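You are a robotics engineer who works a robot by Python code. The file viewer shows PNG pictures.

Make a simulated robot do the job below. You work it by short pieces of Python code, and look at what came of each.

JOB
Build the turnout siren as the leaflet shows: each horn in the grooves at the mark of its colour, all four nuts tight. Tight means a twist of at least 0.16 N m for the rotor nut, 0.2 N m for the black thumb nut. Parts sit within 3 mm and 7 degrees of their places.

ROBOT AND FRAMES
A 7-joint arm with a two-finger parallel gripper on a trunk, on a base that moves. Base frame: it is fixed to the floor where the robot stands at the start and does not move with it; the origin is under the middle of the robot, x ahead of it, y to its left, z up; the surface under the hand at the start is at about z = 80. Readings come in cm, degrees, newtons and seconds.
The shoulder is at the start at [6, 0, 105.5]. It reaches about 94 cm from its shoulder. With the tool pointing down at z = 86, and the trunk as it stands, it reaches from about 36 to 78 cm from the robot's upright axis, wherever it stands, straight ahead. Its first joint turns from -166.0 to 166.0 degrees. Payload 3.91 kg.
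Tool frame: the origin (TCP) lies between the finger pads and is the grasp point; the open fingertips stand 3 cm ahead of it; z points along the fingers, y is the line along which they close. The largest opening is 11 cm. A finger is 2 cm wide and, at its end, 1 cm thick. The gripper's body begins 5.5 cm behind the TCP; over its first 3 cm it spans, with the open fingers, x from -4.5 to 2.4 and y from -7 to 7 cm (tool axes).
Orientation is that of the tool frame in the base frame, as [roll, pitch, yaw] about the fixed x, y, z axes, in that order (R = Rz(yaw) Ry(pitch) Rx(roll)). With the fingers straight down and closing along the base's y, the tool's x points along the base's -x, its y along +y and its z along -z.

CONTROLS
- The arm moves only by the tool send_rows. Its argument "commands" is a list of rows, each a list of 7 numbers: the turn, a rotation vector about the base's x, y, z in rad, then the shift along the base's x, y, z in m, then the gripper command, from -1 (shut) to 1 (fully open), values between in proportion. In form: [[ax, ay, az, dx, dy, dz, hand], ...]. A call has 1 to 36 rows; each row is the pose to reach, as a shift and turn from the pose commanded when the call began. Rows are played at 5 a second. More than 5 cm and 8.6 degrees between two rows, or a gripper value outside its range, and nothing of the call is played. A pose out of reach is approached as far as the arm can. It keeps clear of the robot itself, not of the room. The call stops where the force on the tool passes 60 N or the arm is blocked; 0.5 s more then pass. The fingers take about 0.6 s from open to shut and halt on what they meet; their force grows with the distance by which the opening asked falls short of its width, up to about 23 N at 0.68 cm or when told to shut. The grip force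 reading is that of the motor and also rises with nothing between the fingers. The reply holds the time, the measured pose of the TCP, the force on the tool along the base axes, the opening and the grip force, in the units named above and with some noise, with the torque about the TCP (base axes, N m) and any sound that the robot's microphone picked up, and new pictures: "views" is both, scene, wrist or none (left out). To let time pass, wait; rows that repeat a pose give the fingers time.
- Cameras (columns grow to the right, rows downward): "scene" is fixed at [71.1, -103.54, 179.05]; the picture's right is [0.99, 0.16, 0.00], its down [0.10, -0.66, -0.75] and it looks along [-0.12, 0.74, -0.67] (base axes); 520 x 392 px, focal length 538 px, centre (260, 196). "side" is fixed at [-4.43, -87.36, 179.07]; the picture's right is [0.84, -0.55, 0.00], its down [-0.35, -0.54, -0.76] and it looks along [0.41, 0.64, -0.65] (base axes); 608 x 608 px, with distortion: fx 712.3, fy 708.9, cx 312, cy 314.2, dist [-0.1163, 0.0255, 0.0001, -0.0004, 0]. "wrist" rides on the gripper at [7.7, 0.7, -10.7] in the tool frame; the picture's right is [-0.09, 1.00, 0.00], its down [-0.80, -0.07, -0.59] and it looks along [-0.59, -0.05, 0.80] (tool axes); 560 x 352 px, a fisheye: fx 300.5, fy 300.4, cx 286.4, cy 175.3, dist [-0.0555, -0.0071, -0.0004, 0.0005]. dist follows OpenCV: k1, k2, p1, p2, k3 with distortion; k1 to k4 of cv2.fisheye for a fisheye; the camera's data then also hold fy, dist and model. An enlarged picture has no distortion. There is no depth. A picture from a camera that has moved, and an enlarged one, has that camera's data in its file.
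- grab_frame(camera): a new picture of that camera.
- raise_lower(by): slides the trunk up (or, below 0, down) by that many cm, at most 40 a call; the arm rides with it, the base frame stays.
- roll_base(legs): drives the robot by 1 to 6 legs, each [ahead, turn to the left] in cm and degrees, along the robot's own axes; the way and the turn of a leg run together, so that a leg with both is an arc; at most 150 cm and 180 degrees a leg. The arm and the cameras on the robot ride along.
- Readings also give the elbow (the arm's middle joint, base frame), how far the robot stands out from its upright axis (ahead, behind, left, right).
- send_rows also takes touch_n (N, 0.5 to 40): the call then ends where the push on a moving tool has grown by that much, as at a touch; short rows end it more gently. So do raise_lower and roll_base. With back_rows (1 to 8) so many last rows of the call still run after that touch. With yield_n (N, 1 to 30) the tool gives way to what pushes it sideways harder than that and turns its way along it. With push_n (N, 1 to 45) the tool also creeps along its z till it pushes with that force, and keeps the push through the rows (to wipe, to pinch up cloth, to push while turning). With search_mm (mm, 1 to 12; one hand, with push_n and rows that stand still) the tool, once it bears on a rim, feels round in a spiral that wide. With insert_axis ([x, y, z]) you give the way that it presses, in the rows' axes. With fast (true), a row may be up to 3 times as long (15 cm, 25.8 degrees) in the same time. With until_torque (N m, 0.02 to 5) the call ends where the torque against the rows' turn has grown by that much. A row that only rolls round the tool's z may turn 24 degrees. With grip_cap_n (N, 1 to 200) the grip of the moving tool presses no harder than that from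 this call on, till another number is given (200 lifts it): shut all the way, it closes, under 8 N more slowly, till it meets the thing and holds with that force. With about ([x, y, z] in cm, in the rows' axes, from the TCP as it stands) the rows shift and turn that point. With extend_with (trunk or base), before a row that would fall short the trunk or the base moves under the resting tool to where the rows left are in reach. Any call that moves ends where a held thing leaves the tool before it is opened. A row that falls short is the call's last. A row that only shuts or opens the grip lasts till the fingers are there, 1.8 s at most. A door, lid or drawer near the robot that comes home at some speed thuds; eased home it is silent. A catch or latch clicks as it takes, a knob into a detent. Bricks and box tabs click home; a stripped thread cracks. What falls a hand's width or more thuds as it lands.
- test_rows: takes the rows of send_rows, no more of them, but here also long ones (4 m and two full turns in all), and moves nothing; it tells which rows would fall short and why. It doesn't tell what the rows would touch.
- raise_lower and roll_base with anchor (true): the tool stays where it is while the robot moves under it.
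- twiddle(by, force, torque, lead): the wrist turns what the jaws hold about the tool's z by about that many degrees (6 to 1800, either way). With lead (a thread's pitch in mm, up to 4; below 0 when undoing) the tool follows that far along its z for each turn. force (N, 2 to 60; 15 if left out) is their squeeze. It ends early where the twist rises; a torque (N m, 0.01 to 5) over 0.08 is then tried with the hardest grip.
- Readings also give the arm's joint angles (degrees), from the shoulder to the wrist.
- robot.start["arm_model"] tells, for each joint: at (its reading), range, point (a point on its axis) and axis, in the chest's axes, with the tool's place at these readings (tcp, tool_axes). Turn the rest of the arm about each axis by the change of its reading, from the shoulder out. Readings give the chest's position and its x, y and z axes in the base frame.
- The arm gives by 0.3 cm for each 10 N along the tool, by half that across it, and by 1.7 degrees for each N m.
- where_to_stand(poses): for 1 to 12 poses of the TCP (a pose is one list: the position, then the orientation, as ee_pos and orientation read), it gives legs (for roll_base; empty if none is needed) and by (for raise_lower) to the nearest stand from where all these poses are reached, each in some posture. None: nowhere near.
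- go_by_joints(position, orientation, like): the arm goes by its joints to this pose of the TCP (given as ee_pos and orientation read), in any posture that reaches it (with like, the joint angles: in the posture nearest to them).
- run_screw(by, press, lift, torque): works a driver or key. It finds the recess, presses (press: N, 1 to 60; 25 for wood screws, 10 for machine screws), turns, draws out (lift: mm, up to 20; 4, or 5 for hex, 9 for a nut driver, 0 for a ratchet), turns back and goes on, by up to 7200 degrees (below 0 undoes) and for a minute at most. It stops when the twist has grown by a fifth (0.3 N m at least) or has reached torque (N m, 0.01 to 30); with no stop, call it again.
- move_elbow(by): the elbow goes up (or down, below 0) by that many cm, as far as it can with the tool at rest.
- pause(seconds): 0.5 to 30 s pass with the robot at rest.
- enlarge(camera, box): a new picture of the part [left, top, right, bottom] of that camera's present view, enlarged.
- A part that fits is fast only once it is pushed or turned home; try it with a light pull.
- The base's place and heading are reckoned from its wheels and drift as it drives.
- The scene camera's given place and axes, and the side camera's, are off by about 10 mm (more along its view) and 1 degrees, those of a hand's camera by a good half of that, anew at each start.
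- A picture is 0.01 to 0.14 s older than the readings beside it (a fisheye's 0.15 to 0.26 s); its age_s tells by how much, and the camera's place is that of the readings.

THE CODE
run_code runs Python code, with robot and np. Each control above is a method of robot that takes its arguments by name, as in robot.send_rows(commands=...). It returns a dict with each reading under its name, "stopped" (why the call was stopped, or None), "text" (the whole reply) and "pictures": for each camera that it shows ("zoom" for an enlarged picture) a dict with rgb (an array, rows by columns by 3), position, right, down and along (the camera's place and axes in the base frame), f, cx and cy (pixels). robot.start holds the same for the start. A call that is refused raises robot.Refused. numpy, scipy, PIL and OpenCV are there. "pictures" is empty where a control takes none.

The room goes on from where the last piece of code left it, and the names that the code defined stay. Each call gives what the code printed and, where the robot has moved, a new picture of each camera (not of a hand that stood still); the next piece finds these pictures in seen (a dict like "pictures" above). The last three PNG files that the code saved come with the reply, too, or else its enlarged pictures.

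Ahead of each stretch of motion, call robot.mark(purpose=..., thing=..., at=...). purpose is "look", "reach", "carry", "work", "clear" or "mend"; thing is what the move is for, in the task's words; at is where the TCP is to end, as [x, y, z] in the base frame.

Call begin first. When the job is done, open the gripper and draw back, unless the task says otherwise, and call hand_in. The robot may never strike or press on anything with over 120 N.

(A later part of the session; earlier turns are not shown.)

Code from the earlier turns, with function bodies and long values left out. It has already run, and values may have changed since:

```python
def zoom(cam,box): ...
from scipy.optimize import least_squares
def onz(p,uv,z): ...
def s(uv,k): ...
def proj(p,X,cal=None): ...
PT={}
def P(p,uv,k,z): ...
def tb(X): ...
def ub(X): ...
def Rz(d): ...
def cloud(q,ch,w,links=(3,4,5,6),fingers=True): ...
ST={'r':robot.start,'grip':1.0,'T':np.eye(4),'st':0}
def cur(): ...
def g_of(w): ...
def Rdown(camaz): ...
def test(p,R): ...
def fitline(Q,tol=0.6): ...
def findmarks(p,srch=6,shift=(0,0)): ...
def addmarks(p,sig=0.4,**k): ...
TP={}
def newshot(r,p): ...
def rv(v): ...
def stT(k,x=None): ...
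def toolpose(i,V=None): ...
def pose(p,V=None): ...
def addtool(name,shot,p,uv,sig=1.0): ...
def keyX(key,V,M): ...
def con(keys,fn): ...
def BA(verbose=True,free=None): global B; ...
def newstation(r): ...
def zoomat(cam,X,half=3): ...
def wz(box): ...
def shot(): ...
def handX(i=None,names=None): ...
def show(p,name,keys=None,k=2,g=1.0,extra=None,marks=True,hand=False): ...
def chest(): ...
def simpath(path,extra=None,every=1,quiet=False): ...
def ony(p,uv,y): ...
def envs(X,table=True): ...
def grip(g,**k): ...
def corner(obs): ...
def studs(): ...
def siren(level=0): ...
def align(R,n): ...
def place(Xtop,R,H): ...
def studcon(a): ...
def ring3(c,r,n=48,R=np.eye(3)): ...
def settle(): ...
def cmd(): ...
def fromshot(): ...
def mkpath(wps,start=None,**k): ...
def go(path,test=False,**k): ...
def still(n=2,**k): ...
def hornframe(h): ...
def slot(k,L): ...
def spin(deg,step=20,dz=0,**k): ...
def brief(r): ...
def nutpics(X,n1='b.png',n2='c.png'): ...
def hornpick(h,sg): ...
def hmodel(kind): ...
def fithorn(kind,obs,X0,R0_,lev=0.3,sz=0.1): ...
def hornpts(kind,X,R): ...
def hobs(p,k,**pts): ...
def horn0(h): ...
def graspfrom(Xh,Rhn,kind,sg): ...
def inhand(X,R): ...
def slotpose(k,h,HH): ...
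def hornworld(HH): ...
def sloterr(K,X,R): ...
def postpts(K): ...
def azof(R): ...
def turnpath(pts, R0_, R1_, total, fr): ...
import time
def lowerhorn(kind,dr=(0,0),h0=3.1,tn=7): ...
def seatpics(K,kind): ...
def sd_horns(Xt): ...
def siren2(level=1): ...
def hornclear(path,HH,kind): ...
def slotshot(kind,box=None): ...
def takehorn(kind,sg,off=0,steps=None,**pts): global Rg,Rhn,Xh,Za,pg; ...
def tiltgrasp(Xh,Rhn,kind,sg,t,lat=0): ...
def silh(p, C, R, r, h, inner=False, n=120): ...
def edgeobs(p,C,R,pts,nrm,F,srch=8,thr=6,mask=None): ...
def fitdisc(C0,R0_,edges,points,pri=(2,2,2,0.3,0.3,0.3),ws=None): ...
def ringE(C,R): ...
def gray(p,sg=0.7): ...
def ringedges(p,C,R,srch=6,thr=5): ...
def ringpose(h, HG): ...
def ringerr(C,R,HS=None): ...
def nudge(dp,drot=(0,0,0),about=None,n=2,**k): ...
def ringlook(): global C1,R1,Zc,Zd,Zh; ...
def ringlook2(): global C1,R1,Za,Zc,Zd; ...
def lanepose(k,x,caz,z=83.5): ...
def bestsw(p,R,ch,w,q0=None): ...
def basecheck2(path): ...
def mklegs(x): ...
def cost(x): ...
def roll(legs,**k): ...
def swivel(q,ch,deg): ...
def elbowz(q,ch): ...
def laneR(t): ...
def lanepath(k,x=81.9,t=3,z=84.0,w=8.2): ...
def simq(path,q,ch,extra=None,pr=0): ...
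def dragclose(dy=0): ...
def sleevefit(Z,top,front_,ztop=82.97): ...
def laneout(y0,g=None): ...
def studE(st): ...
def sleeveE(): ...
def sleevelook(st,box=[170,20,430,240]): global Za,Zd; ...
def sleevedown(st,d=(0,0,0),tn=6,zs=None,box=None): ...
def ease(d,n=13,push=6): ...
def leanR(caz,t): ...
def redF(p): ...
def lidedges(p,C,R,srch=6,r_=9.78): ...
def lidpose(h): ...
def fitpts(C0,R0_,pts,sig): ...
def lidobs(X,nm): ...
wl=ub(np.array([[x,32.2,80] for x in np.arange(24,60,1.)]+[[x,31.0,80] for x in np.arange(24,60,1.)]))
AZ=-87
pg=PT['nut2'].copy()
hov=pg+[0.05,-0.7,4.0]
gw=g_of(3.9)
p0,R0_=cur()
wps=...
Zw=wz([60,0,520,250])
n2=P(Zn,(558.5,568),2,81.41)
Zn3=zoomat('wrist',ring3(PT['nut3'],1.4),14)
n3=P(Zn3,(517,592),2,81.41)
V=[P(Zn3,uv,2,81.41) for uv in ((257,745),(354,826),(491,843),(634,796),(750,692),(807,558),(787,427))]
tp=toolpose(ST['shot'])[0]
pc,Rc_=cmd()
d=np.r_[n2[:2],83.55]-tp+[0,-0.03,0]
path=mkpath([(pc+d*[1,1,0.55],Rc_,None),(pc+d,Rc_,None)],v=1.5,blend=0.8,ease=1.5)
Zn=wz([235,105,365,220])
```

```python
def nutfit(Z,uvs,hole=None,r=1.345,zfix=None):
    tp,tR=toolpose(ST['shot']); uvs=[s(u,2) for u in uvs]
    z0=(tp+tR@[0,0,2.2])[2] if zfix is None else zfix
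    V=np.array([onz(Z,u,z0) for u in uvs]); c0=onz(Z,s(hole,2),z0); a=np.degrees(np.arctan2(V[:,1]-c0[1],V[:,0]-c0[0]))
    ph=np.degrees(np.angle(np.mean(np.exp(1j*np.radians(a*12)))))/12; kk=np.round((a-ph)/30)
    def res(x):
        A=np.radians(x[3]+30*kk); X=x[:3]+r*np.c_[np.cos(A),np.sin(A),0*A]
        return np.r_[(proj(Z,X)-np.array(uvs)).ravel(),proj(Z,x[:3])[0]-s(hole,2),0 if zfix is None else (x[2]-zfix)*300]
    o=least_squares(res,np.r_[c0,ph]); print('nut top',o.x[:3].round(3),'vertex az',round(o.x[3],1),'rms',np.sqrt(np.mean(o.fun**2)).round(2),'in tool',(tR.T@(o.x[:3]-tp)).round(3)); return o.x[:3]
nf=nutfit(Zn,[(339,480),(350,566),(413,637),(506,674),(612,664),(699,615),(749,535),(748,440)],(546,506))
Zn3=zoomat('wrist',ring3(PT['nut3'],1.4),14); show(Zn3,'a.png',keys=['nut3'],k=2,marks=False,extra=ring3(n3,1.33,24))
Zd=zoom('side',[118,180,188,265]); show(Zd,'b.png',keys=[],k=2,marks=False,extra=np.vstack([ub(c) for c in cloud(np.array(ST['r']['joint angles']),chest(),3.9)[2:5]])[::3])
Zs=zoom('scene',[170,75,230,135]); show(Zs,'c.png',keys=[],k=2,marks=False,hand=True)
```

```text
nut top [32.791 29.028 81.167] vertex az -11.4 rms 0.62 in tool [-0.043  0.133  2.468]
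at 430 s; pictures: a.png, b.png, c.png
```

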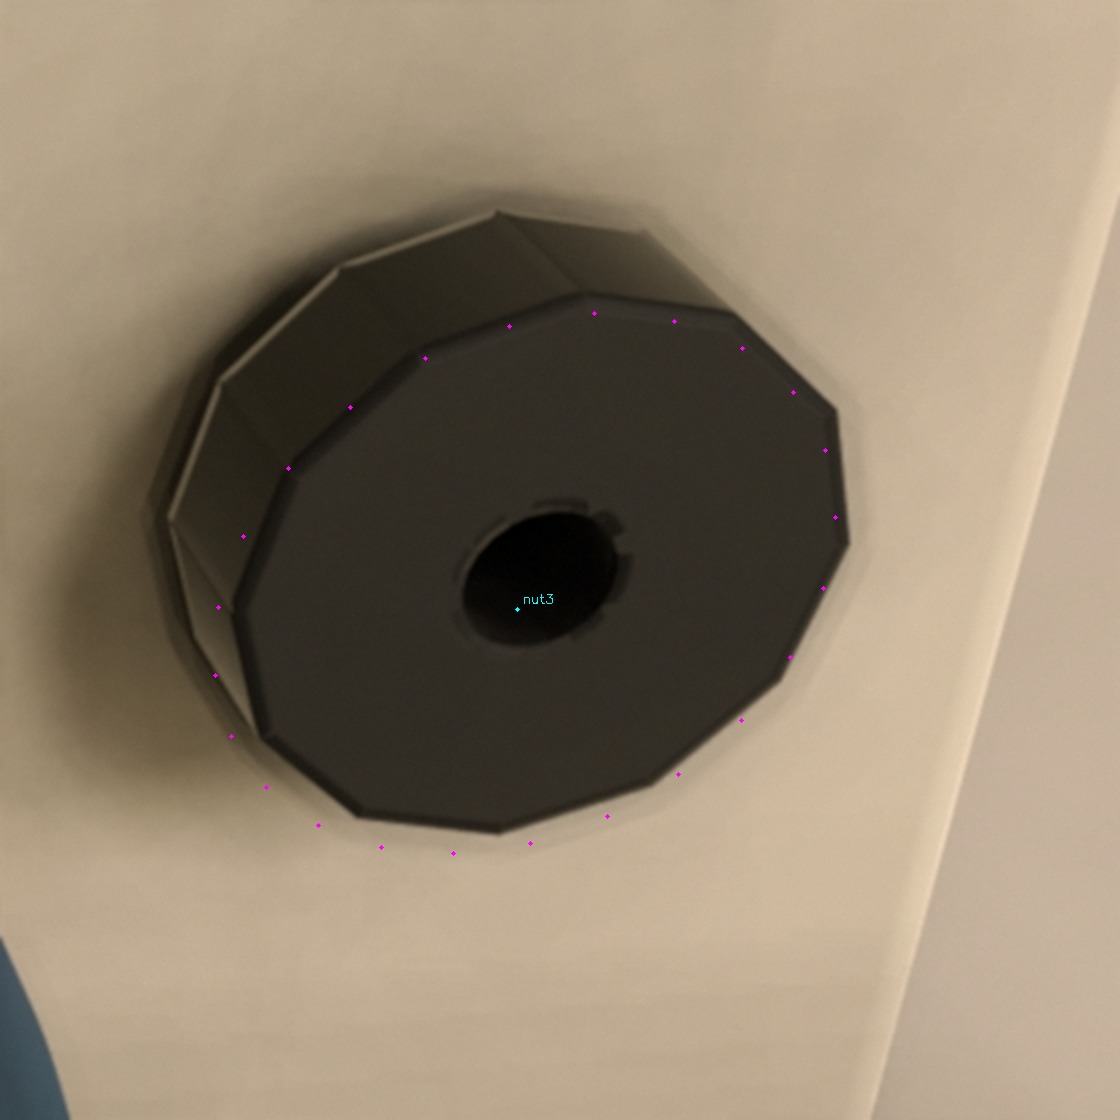

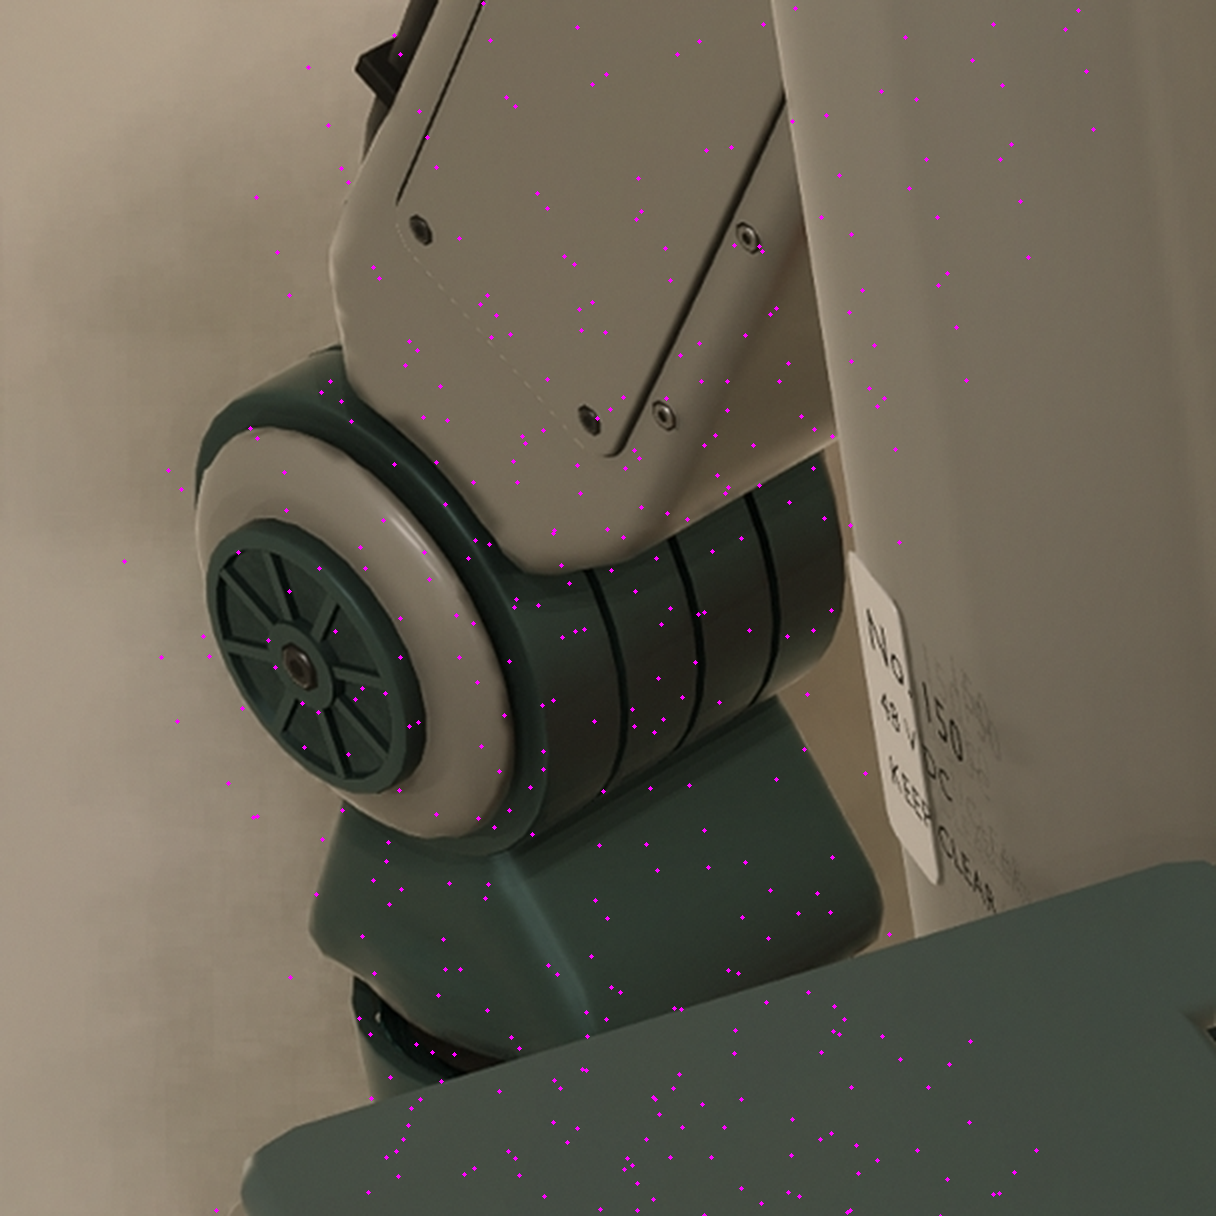

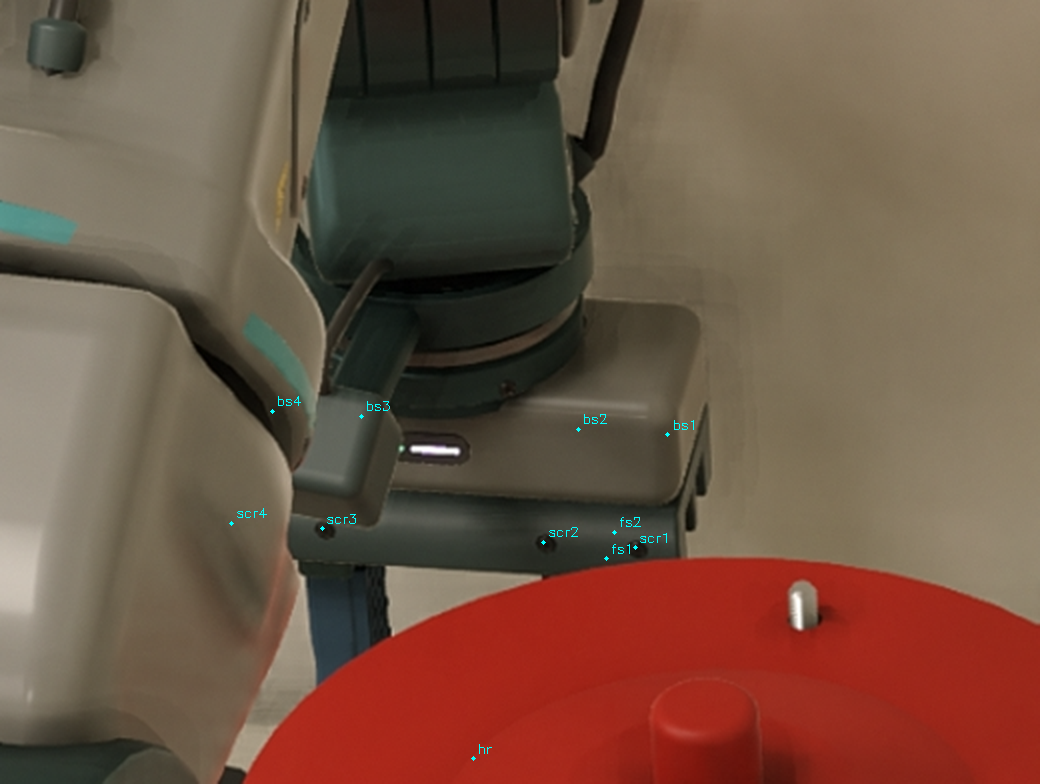

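```python
pc,Rc_=cmd(); d=np.array([-0.08,-0.04,-0.15])
r=go([(pc+d,Rc_,g_of(3.3)),(pc+d,Rc_,-1),(pc+d,Rc_,-1),(pc+d,Rc_,-1)]); time.sleep(0.3); shot(); brief(r)
Zn=wz([235,105,365,220]); show(Zn,'a.png',keys=[],k=2,marks=False,extra=np.vstack([ring3(np.r_[toolpose(ST['shot'])[0][:2],81.41],1.345,24),np.r_[toolpose(ST['shot'])[0][:2],81.41]]))
print(toolpose(ST['shot'])[0]-n2)
Zs=zoom('scene',[170,75,230,135]); show(Zs,'c.png',keys=[],k=2,marks=False,hand=True)
```

```text
t 431.3 | tcp(table) [35.12  26.477 83.56 ] err [ 0.066  0.057 -0.115] [-0.01  0.12  0.4 ] | F [0.5, 0.9, 2.7] open 2.5 22.8 | q [-91.7, 59.9, 11.3, 89.0, -17.9, 32.9, 16.1] 0.8
   ['mean force: [0.63, 0.32, 2.27]']
['time: 431.3', 'orientation: [179.9, 0.0, -87.6]', 'wrist_force: [0.5, 0.9, 2.7]', 'mean force: [0.63, 0.32, 2.27]', 'wrist_torque: [0.04, -0.02, -0.05]', 'opening: 2.5', 'finger_force: 22.8', 'joint angles: [-91.7, 59.9, 11.3, 89.0, -17.9, 32.9, 16.1]', "joints allow a turn about the tool's z of: [120.0, -220.0]"]
[0.    0.108 2.147]
at 431 s; pictures: scene, wrist, side, a.png, c.png
```

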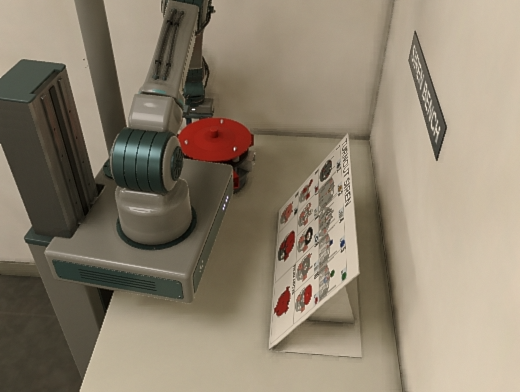

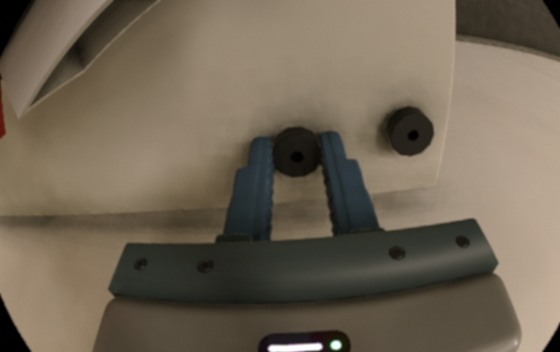

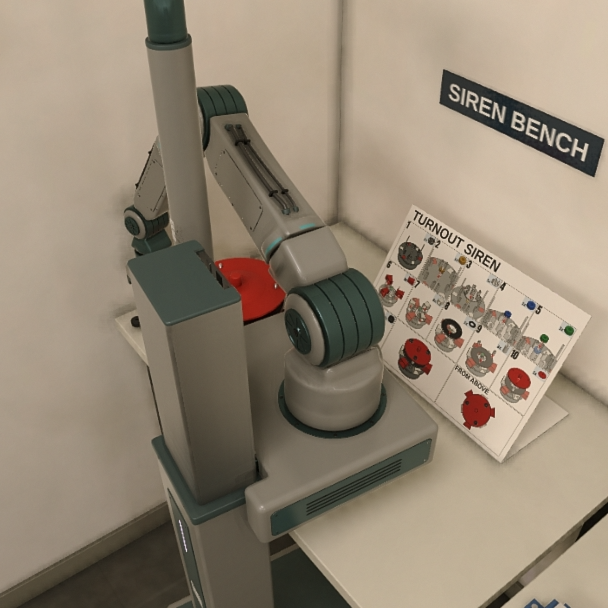

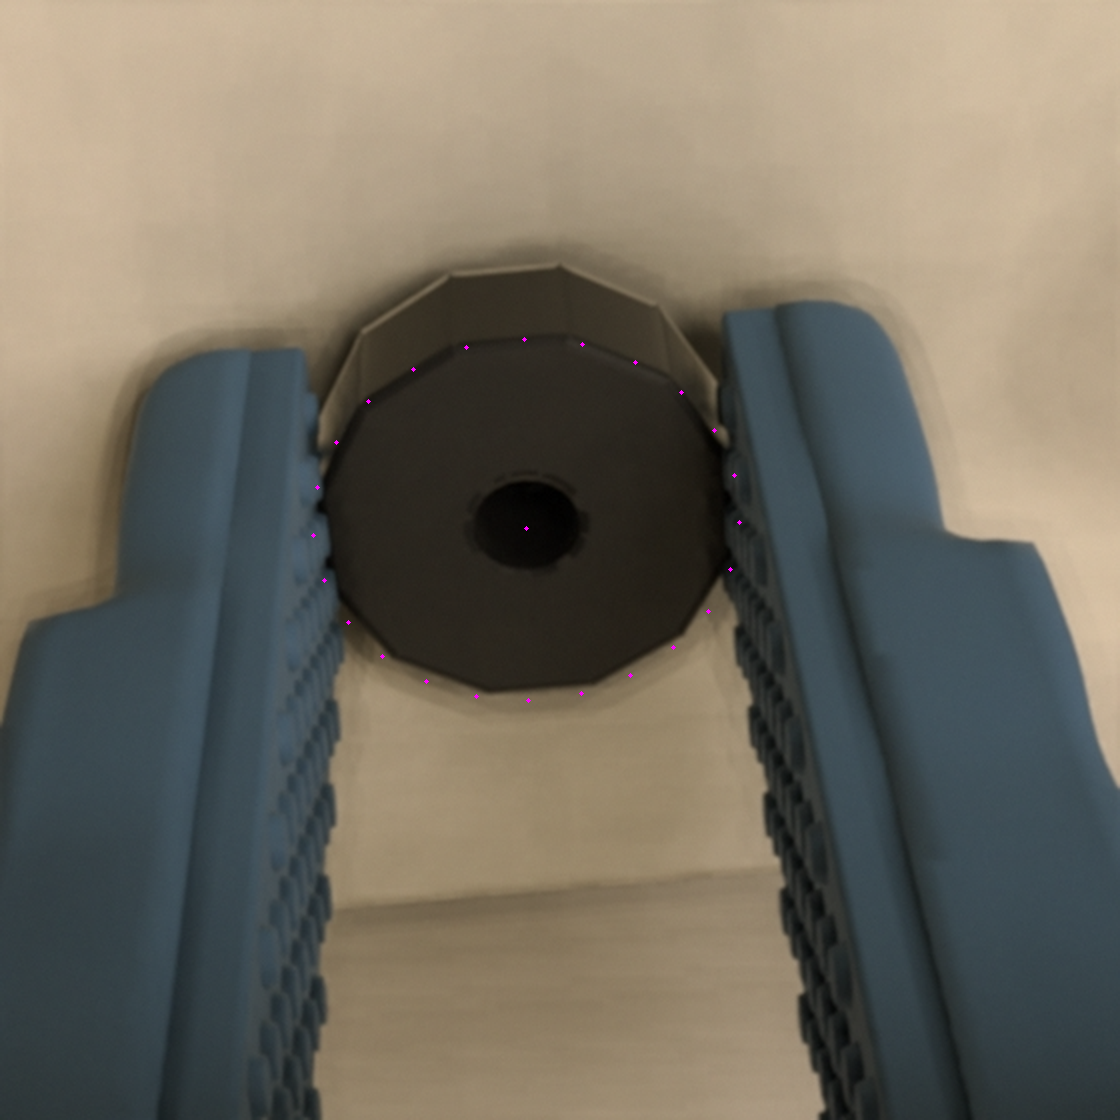

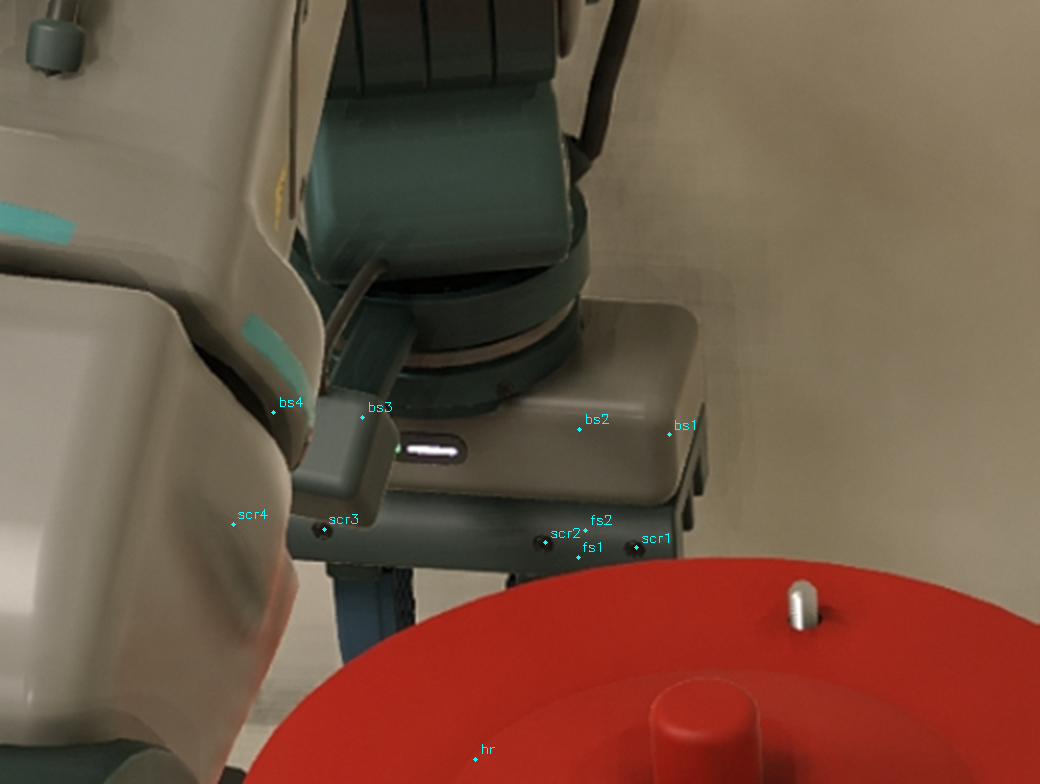

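```python
hn=P(Zn,(527,524),2,81.41); HNUT=inhand(hn,Rz(0)); HNUT=(HNUT[0],np.eye(3))
def nutpose(sn,h,az):
    R_=Rdown(az); return PT[sn]+[0,0,h+1.41]-R_@HNUT[0],R_
p0,R0_=cmd(); az=20; ph,Rh_=nutpose('stB',0.6,az)
wps=turnpath([p0+[0.1,-1.0,7],p0*[1,1,0]+[2.0,-2.5,99.0],0.35*p0*[1,1,0]+0.65*ph*[1,1,0]+[0,0,101],ph+[0,0,1.3],ph],R0_,Rh_,az-azof(R0_),[0,0.35,0.7,1,1])
path=mkpath(wps,v=3.8,blend=2.5); print(len(path))
q0=np.array(ST['r']['joint angles']); print(simq(path,q0,chest(),lidobs,pr=2))
```

```text
in hand [0.031 0.008 2.147] [-179.96   -0.01  -86.57]
19
0 [35.1 26.3 84.4] [-92.  59.  11.  90. -18.  33.  16.] [('body-lwall', 1.34), ('fore-lwall', 1.78), ('j7-lwall', 2.21)]
2 [35.1 25.5 90.2] [-90.  51.  13.  94. -17.  37.  16.] [('body-lwall', 2.18), ('fore-lwall', 2.63), ('j7-lwall', 3.06)]
4 [35.7 24.8 93.8] [-86.  47.  17.  96. -20.  40.   4.] [('body-lwall', 2.61), ('fore-lwall', 3.22), ('j7-lwall', 3.67)]
6 [36.5 24.1 97.1] [-82.  44.  22.  97. -23.  43. -10.] [('body-lwall', 3.23), ('fore-lwall', 3.81), ('j7-lwall', 4.28)]
8 [37.6 23.  99.4] [-77.  41.  27. 100. -25.  45. -24.] [('body-lwall', 3.72), ('fore-lwall', 4.87), ('j7-lwall', 5.36)]
10 [ 39.4  21.3 100.1] [-72.  39.  31. 103. -28.  45. -38.] [('fing-lid', 4.1), ('body-lwall', 4.98), ('fore-lwall', 6.54)]
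12 [ 41.1  19.6 100.9] [-66.  38.  35. 106. -30.  45. -53.] [('fing-lid', 4.04), ('body-lwall', 6.64), ('fing-horn2', 8.18)]
14 [ 42.7  17.9 100.7] [-61.  38.  39. 110. -33.  44. -66.] [('fing-lid', 3.76), ('fing-knob', 7.34), ('fing-horn2', 7.92)]
16 [ 44.2  16.1 100.3] [-55.  38.  42. 113. -37.  44. -80.] [('fing-lid', 3.38), ('fing-knob', 5.43), ('body-knob', 7.55)]
18 [44.6 15.8 98.9] [-55.  39.  42. 114. -39.  42. -82.] [('fing-lid', 2.01), ('fing-knob', 4.81), ('body-knob', 6.13)]
(array([-55.308,  39.042,  41.834, 113.816, -38.881,  42.013, -82.141]), [('body-lwall', 1.34), ('fore-lwall', 1.78), ('fing-lid', 2.01), ('j7-lwall', 2.21)])
at 431 s; pictures: none, as the robot has not moved
```

```python
robot.mark(purpose='carry',thing='black thumb nut',at=[float(v) for v in nutpose('stB',0,az)[0]])
r=go(path); r=settle()
def nutviews(sn):
    X,_=hornworld(HNUT); tip=PT[sn]; tR=toolpose(ST['shot'])[1]
    print('nut bottom - tip',(X+tR@[0,0,1.41]-tip).round(3))
    ex=np.vstack([ring3(X,1.345,24),X,ring3(X-[0,0,1.0],1.345,24),tip-[0,0,0.82]])
    Zw=wz([245,85,345,185]); show(Zw,'a.png',keys=[sn],k=2,marks=False,extra=ex)
    Zs=zoomat('scene',np.vstack([ex,tip-[0,0,1]]),5); show(Zs,'b.png',keys=[sn],k=2,marks=False,extra=ex)
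    Zd=zoomat('side',np.vstack([ex,tip-[0,0,1]]),5); show(Zd,'c.png',keys=[sn],k=2,marks=False,extra=ex)
    return Zw,Zs,Zd
Zw,Zs,Zd=nutviews('stB')
```

```text
t 435.6 | tcp(table) [44.592 15.706 98.658] err [ 0.038 -0.058 -0.251] [-0.35  0.1   0.3 ] | F [-1.0, 0.0, -0.1] open 2.5 23.0 | q [-55.2, 39.6, 42.3, 113.7, -39.5, 42.4, -81.8] 0.8
nut bottom - tip [-0.066 -0.051  0.358]
at 436 s; pictures: scene, wrist, side, a.png, b.png, c.png
```

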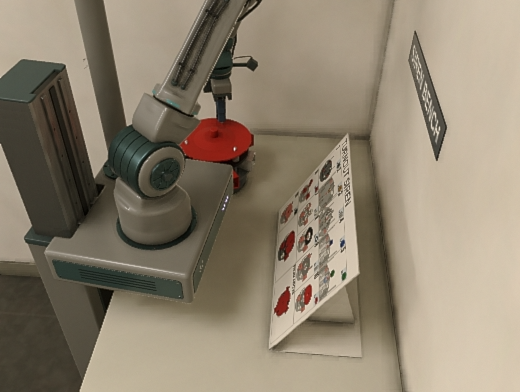

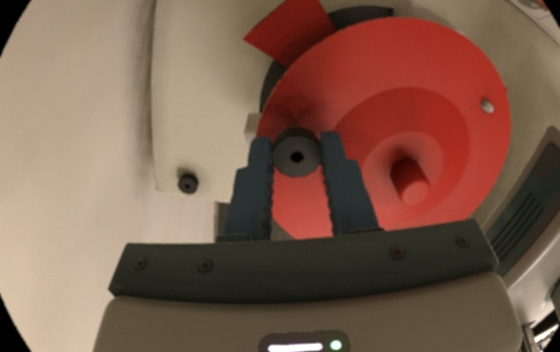

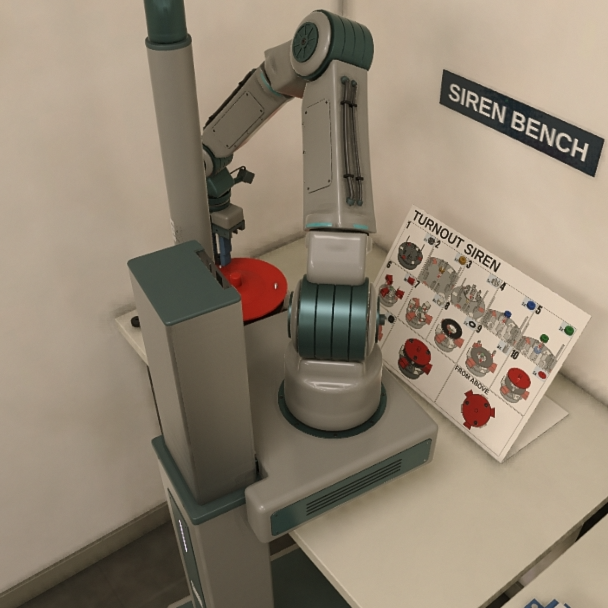

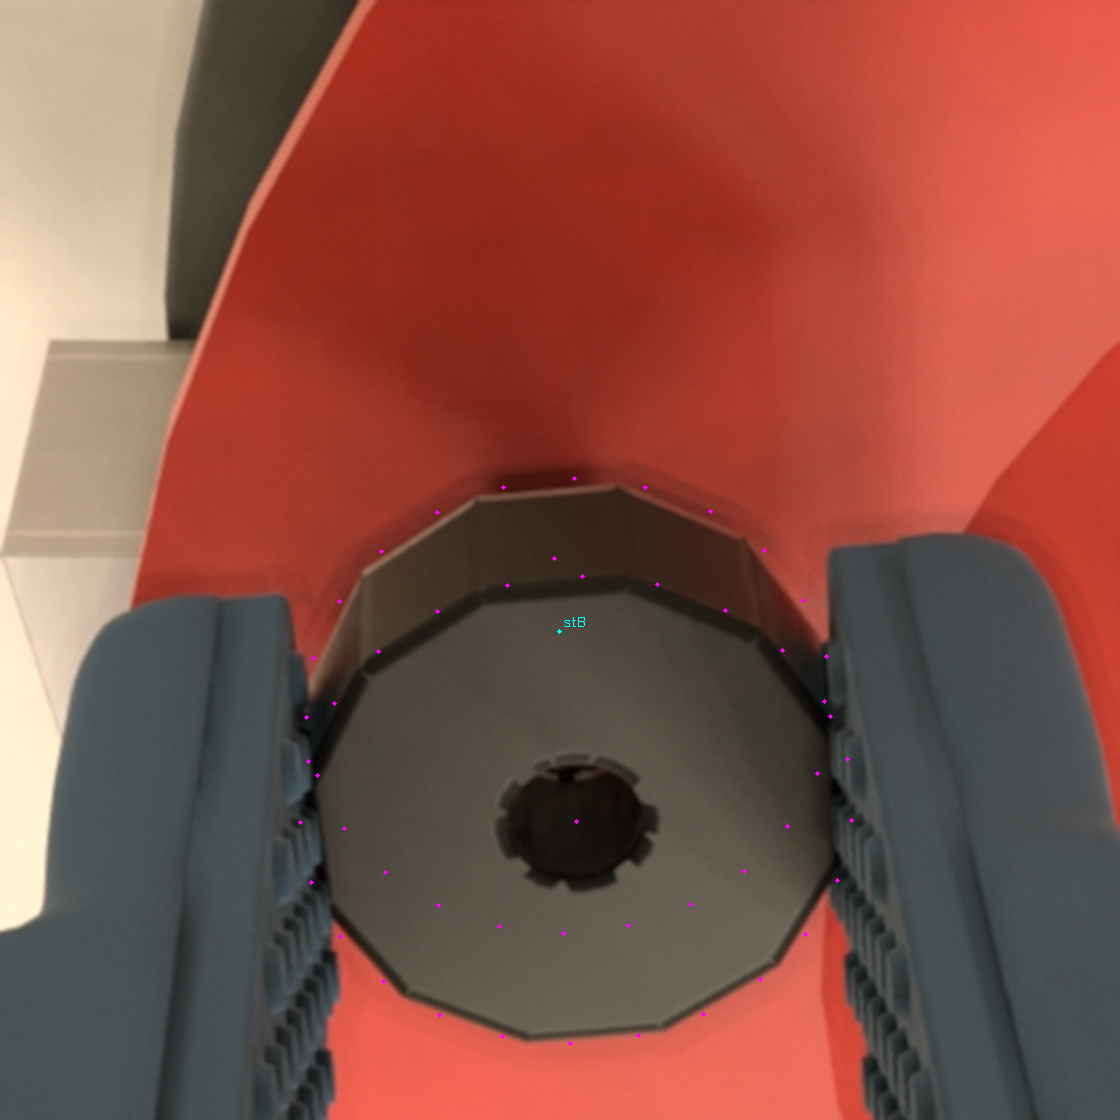

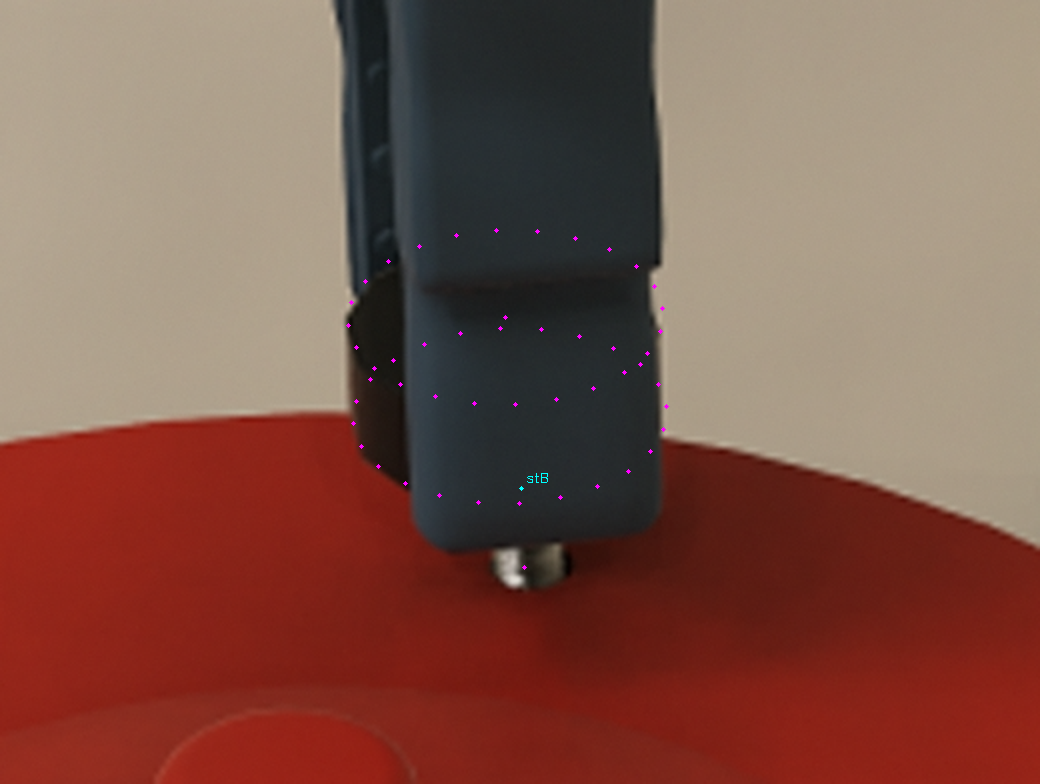

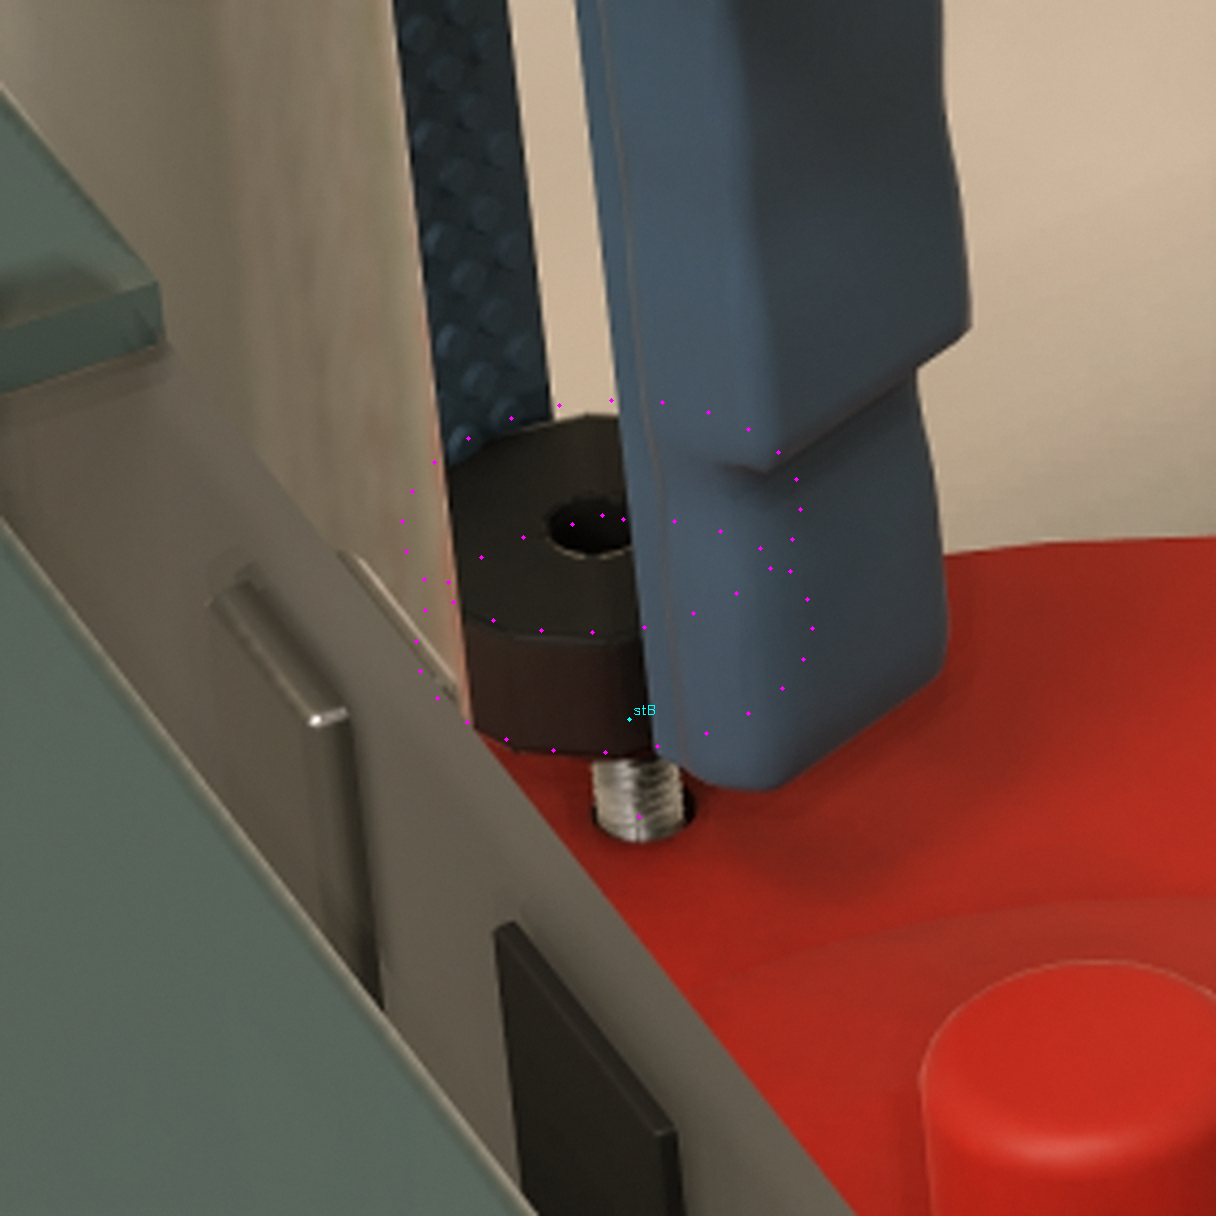

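```python
Zc=zoomat('wrist',np.array([PT['stC'],PT['stC']-[0,0,0.8]]),10); show(Zc,'a.png',keys=['stC'],k=2,marks=False)
hx=np.array(handX()); names=list(TP)
Zh=zoomat('side',hx[[names.index(n) for n in ('scr1','scr4','bs1','bs4')]],6); show(Zh,'b.png',keys=[],k=2,marks=False,hand=True)
Zh2=zoomat('scene',hx[[names.index(n) for n in ('scr1','scr4','bs1','bs4')]],6); show(Zh2,'c.png',keys=[],k=2,marks=False,hand=True)
```

```text
at 436 s; pictures: a.png, b.png, c.png
```

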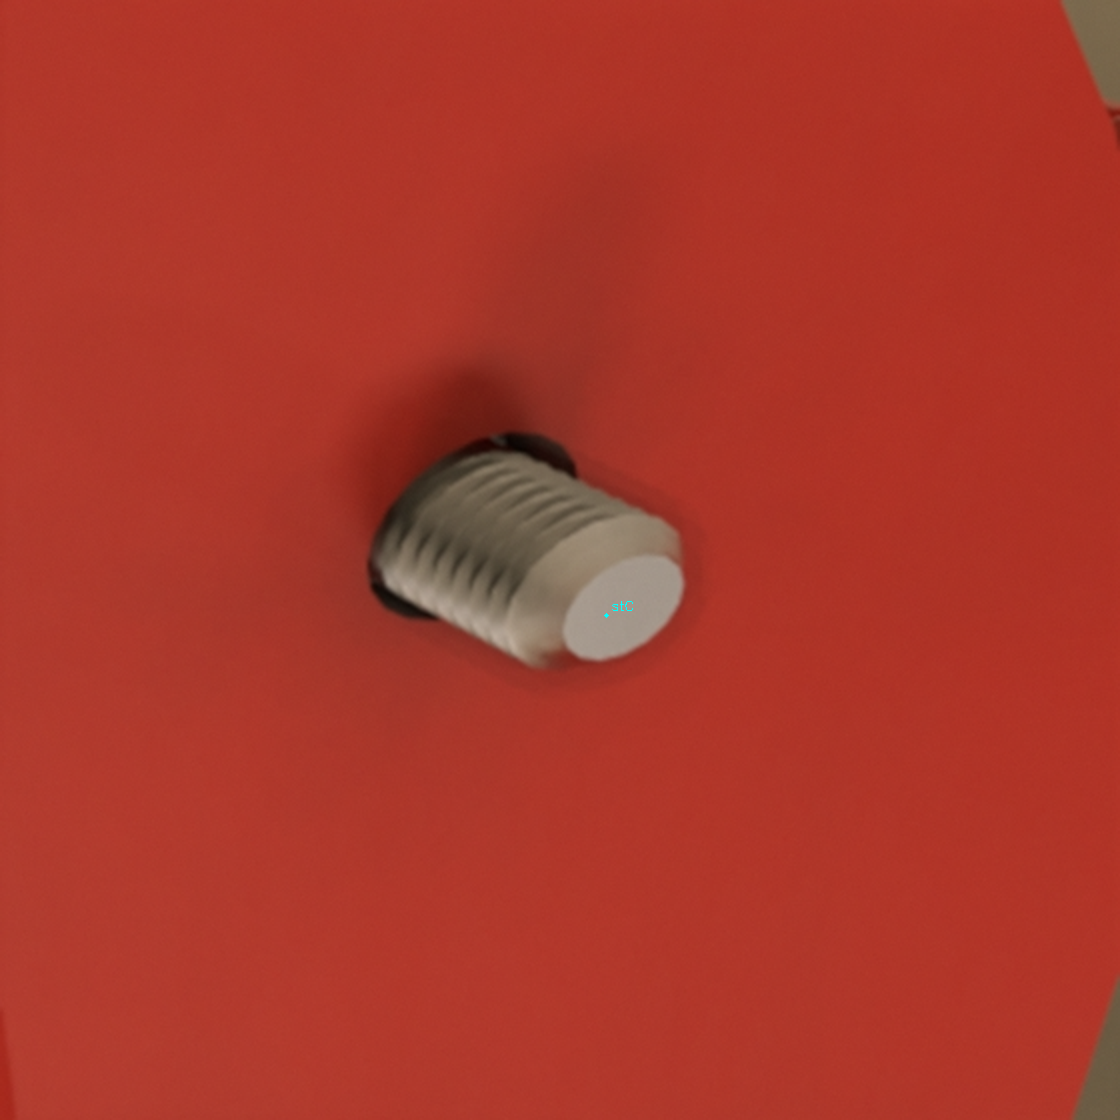

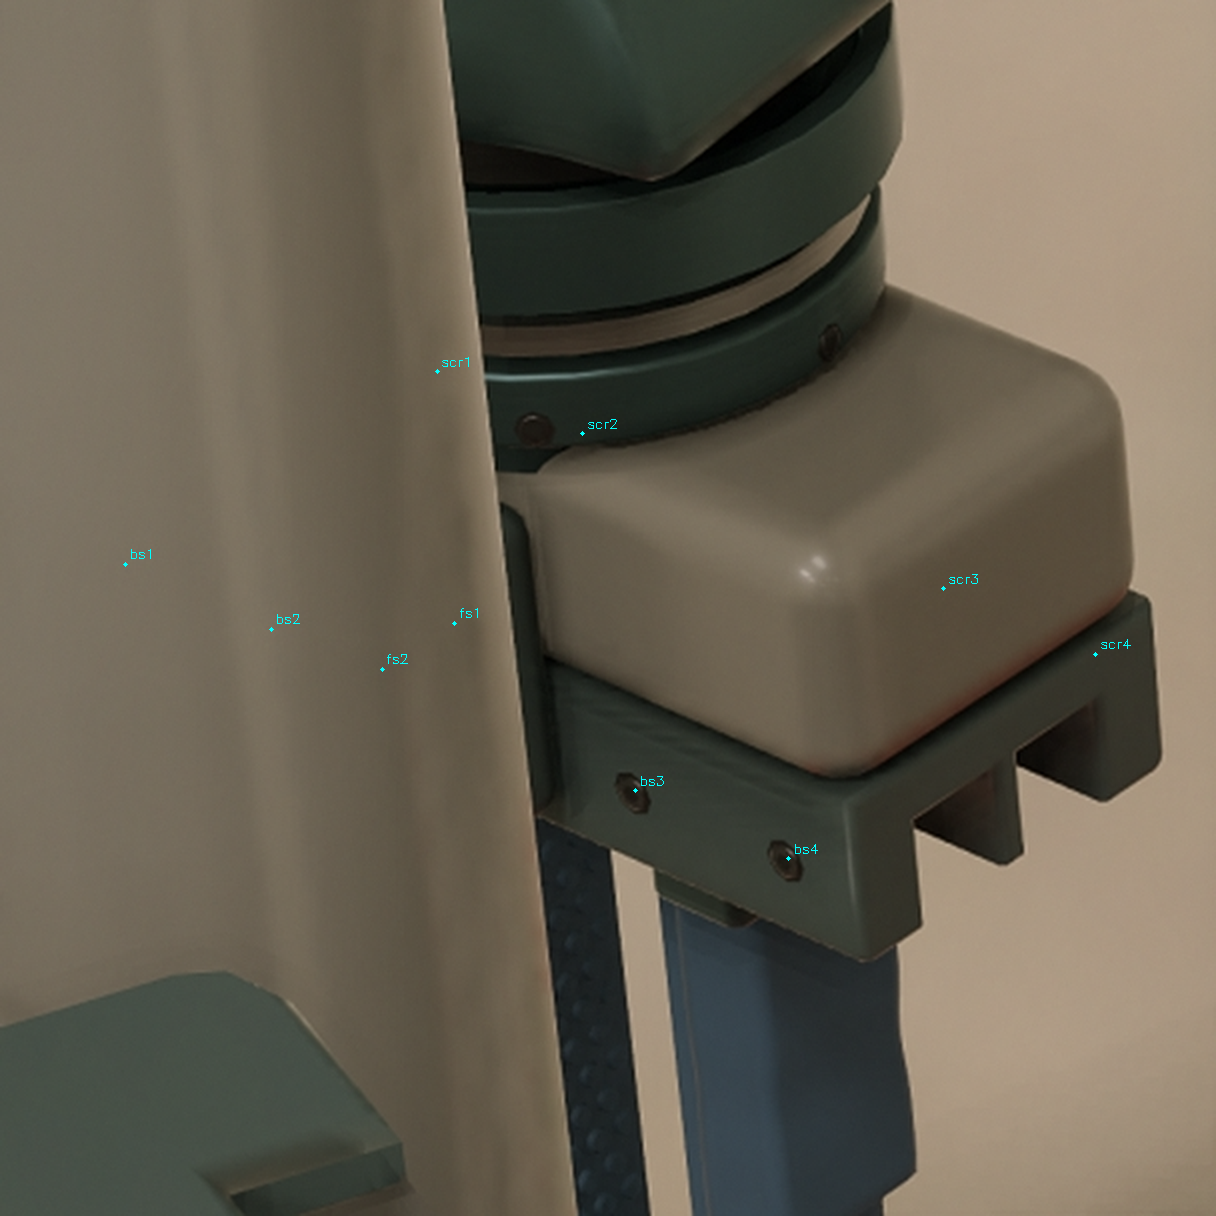

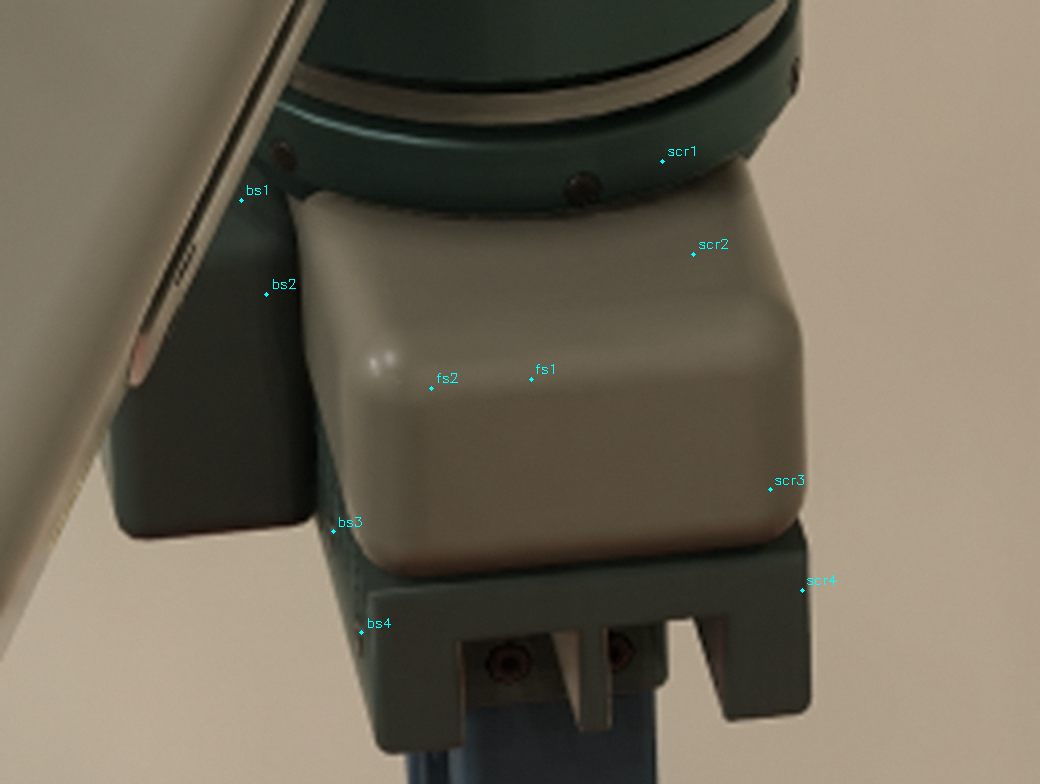

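```python
print(P(Zc,(623,608),2,PT['stC'][2])-PT['stC'])
print(P(Zc,(623,608),2,PT['stC'][2]+0.05)-PT['stC'])
print(cur()[0],toolpose(ST['shot'])[0],cmd()[0])
```

```text
[ 0.039 -0.039  0.   ]
[0.045 0.01  0.05 ]
[43.235 19.08  98.678] [43.159 19.108 98.666] [43.217 19.139 98.908]
at 436 s; pictures: none, as the robot has not moved
```

```python
p,Rr=cmd(); d=np.array([0.11,0.03,0]); Q=rv(np.radians([0.3,-0.1,0]))
path=[(p+d*f+[0,0,-z],Q@Rr,-1) for f,z in ((1,0.05),(1,0.2),(1,0.35),(1,0.5),(1,0.65),(1,0.8),(1,0.95))]
r=go(path,touch_n=3); time.sleep(0.3); shot()
Zw,Zs,Zd=nutviews('stB')
```

```text
t 438.1 | tcp(table) [44.62  15.854 97.858] err [-0.055  0.062 -0.101] [-0.18  0.37 -0.1 ] | F [-0.5, -1.0, 1.0] open 2.46 23.0 | q [-55.4, 40.2, 41.5, 114.0, -40.3, 41.1, -81.1] 0.8
   ["stopped in row 7: the force on the tool changed by as much as was asked; the commanded pose now lies on the row's line, as far along as the tool got"]
nut bottom - tip [ 0.044  0.031 -0.437]
at 438 s; pictures: scene, wrist, side, a.png, b.png, c.png
```

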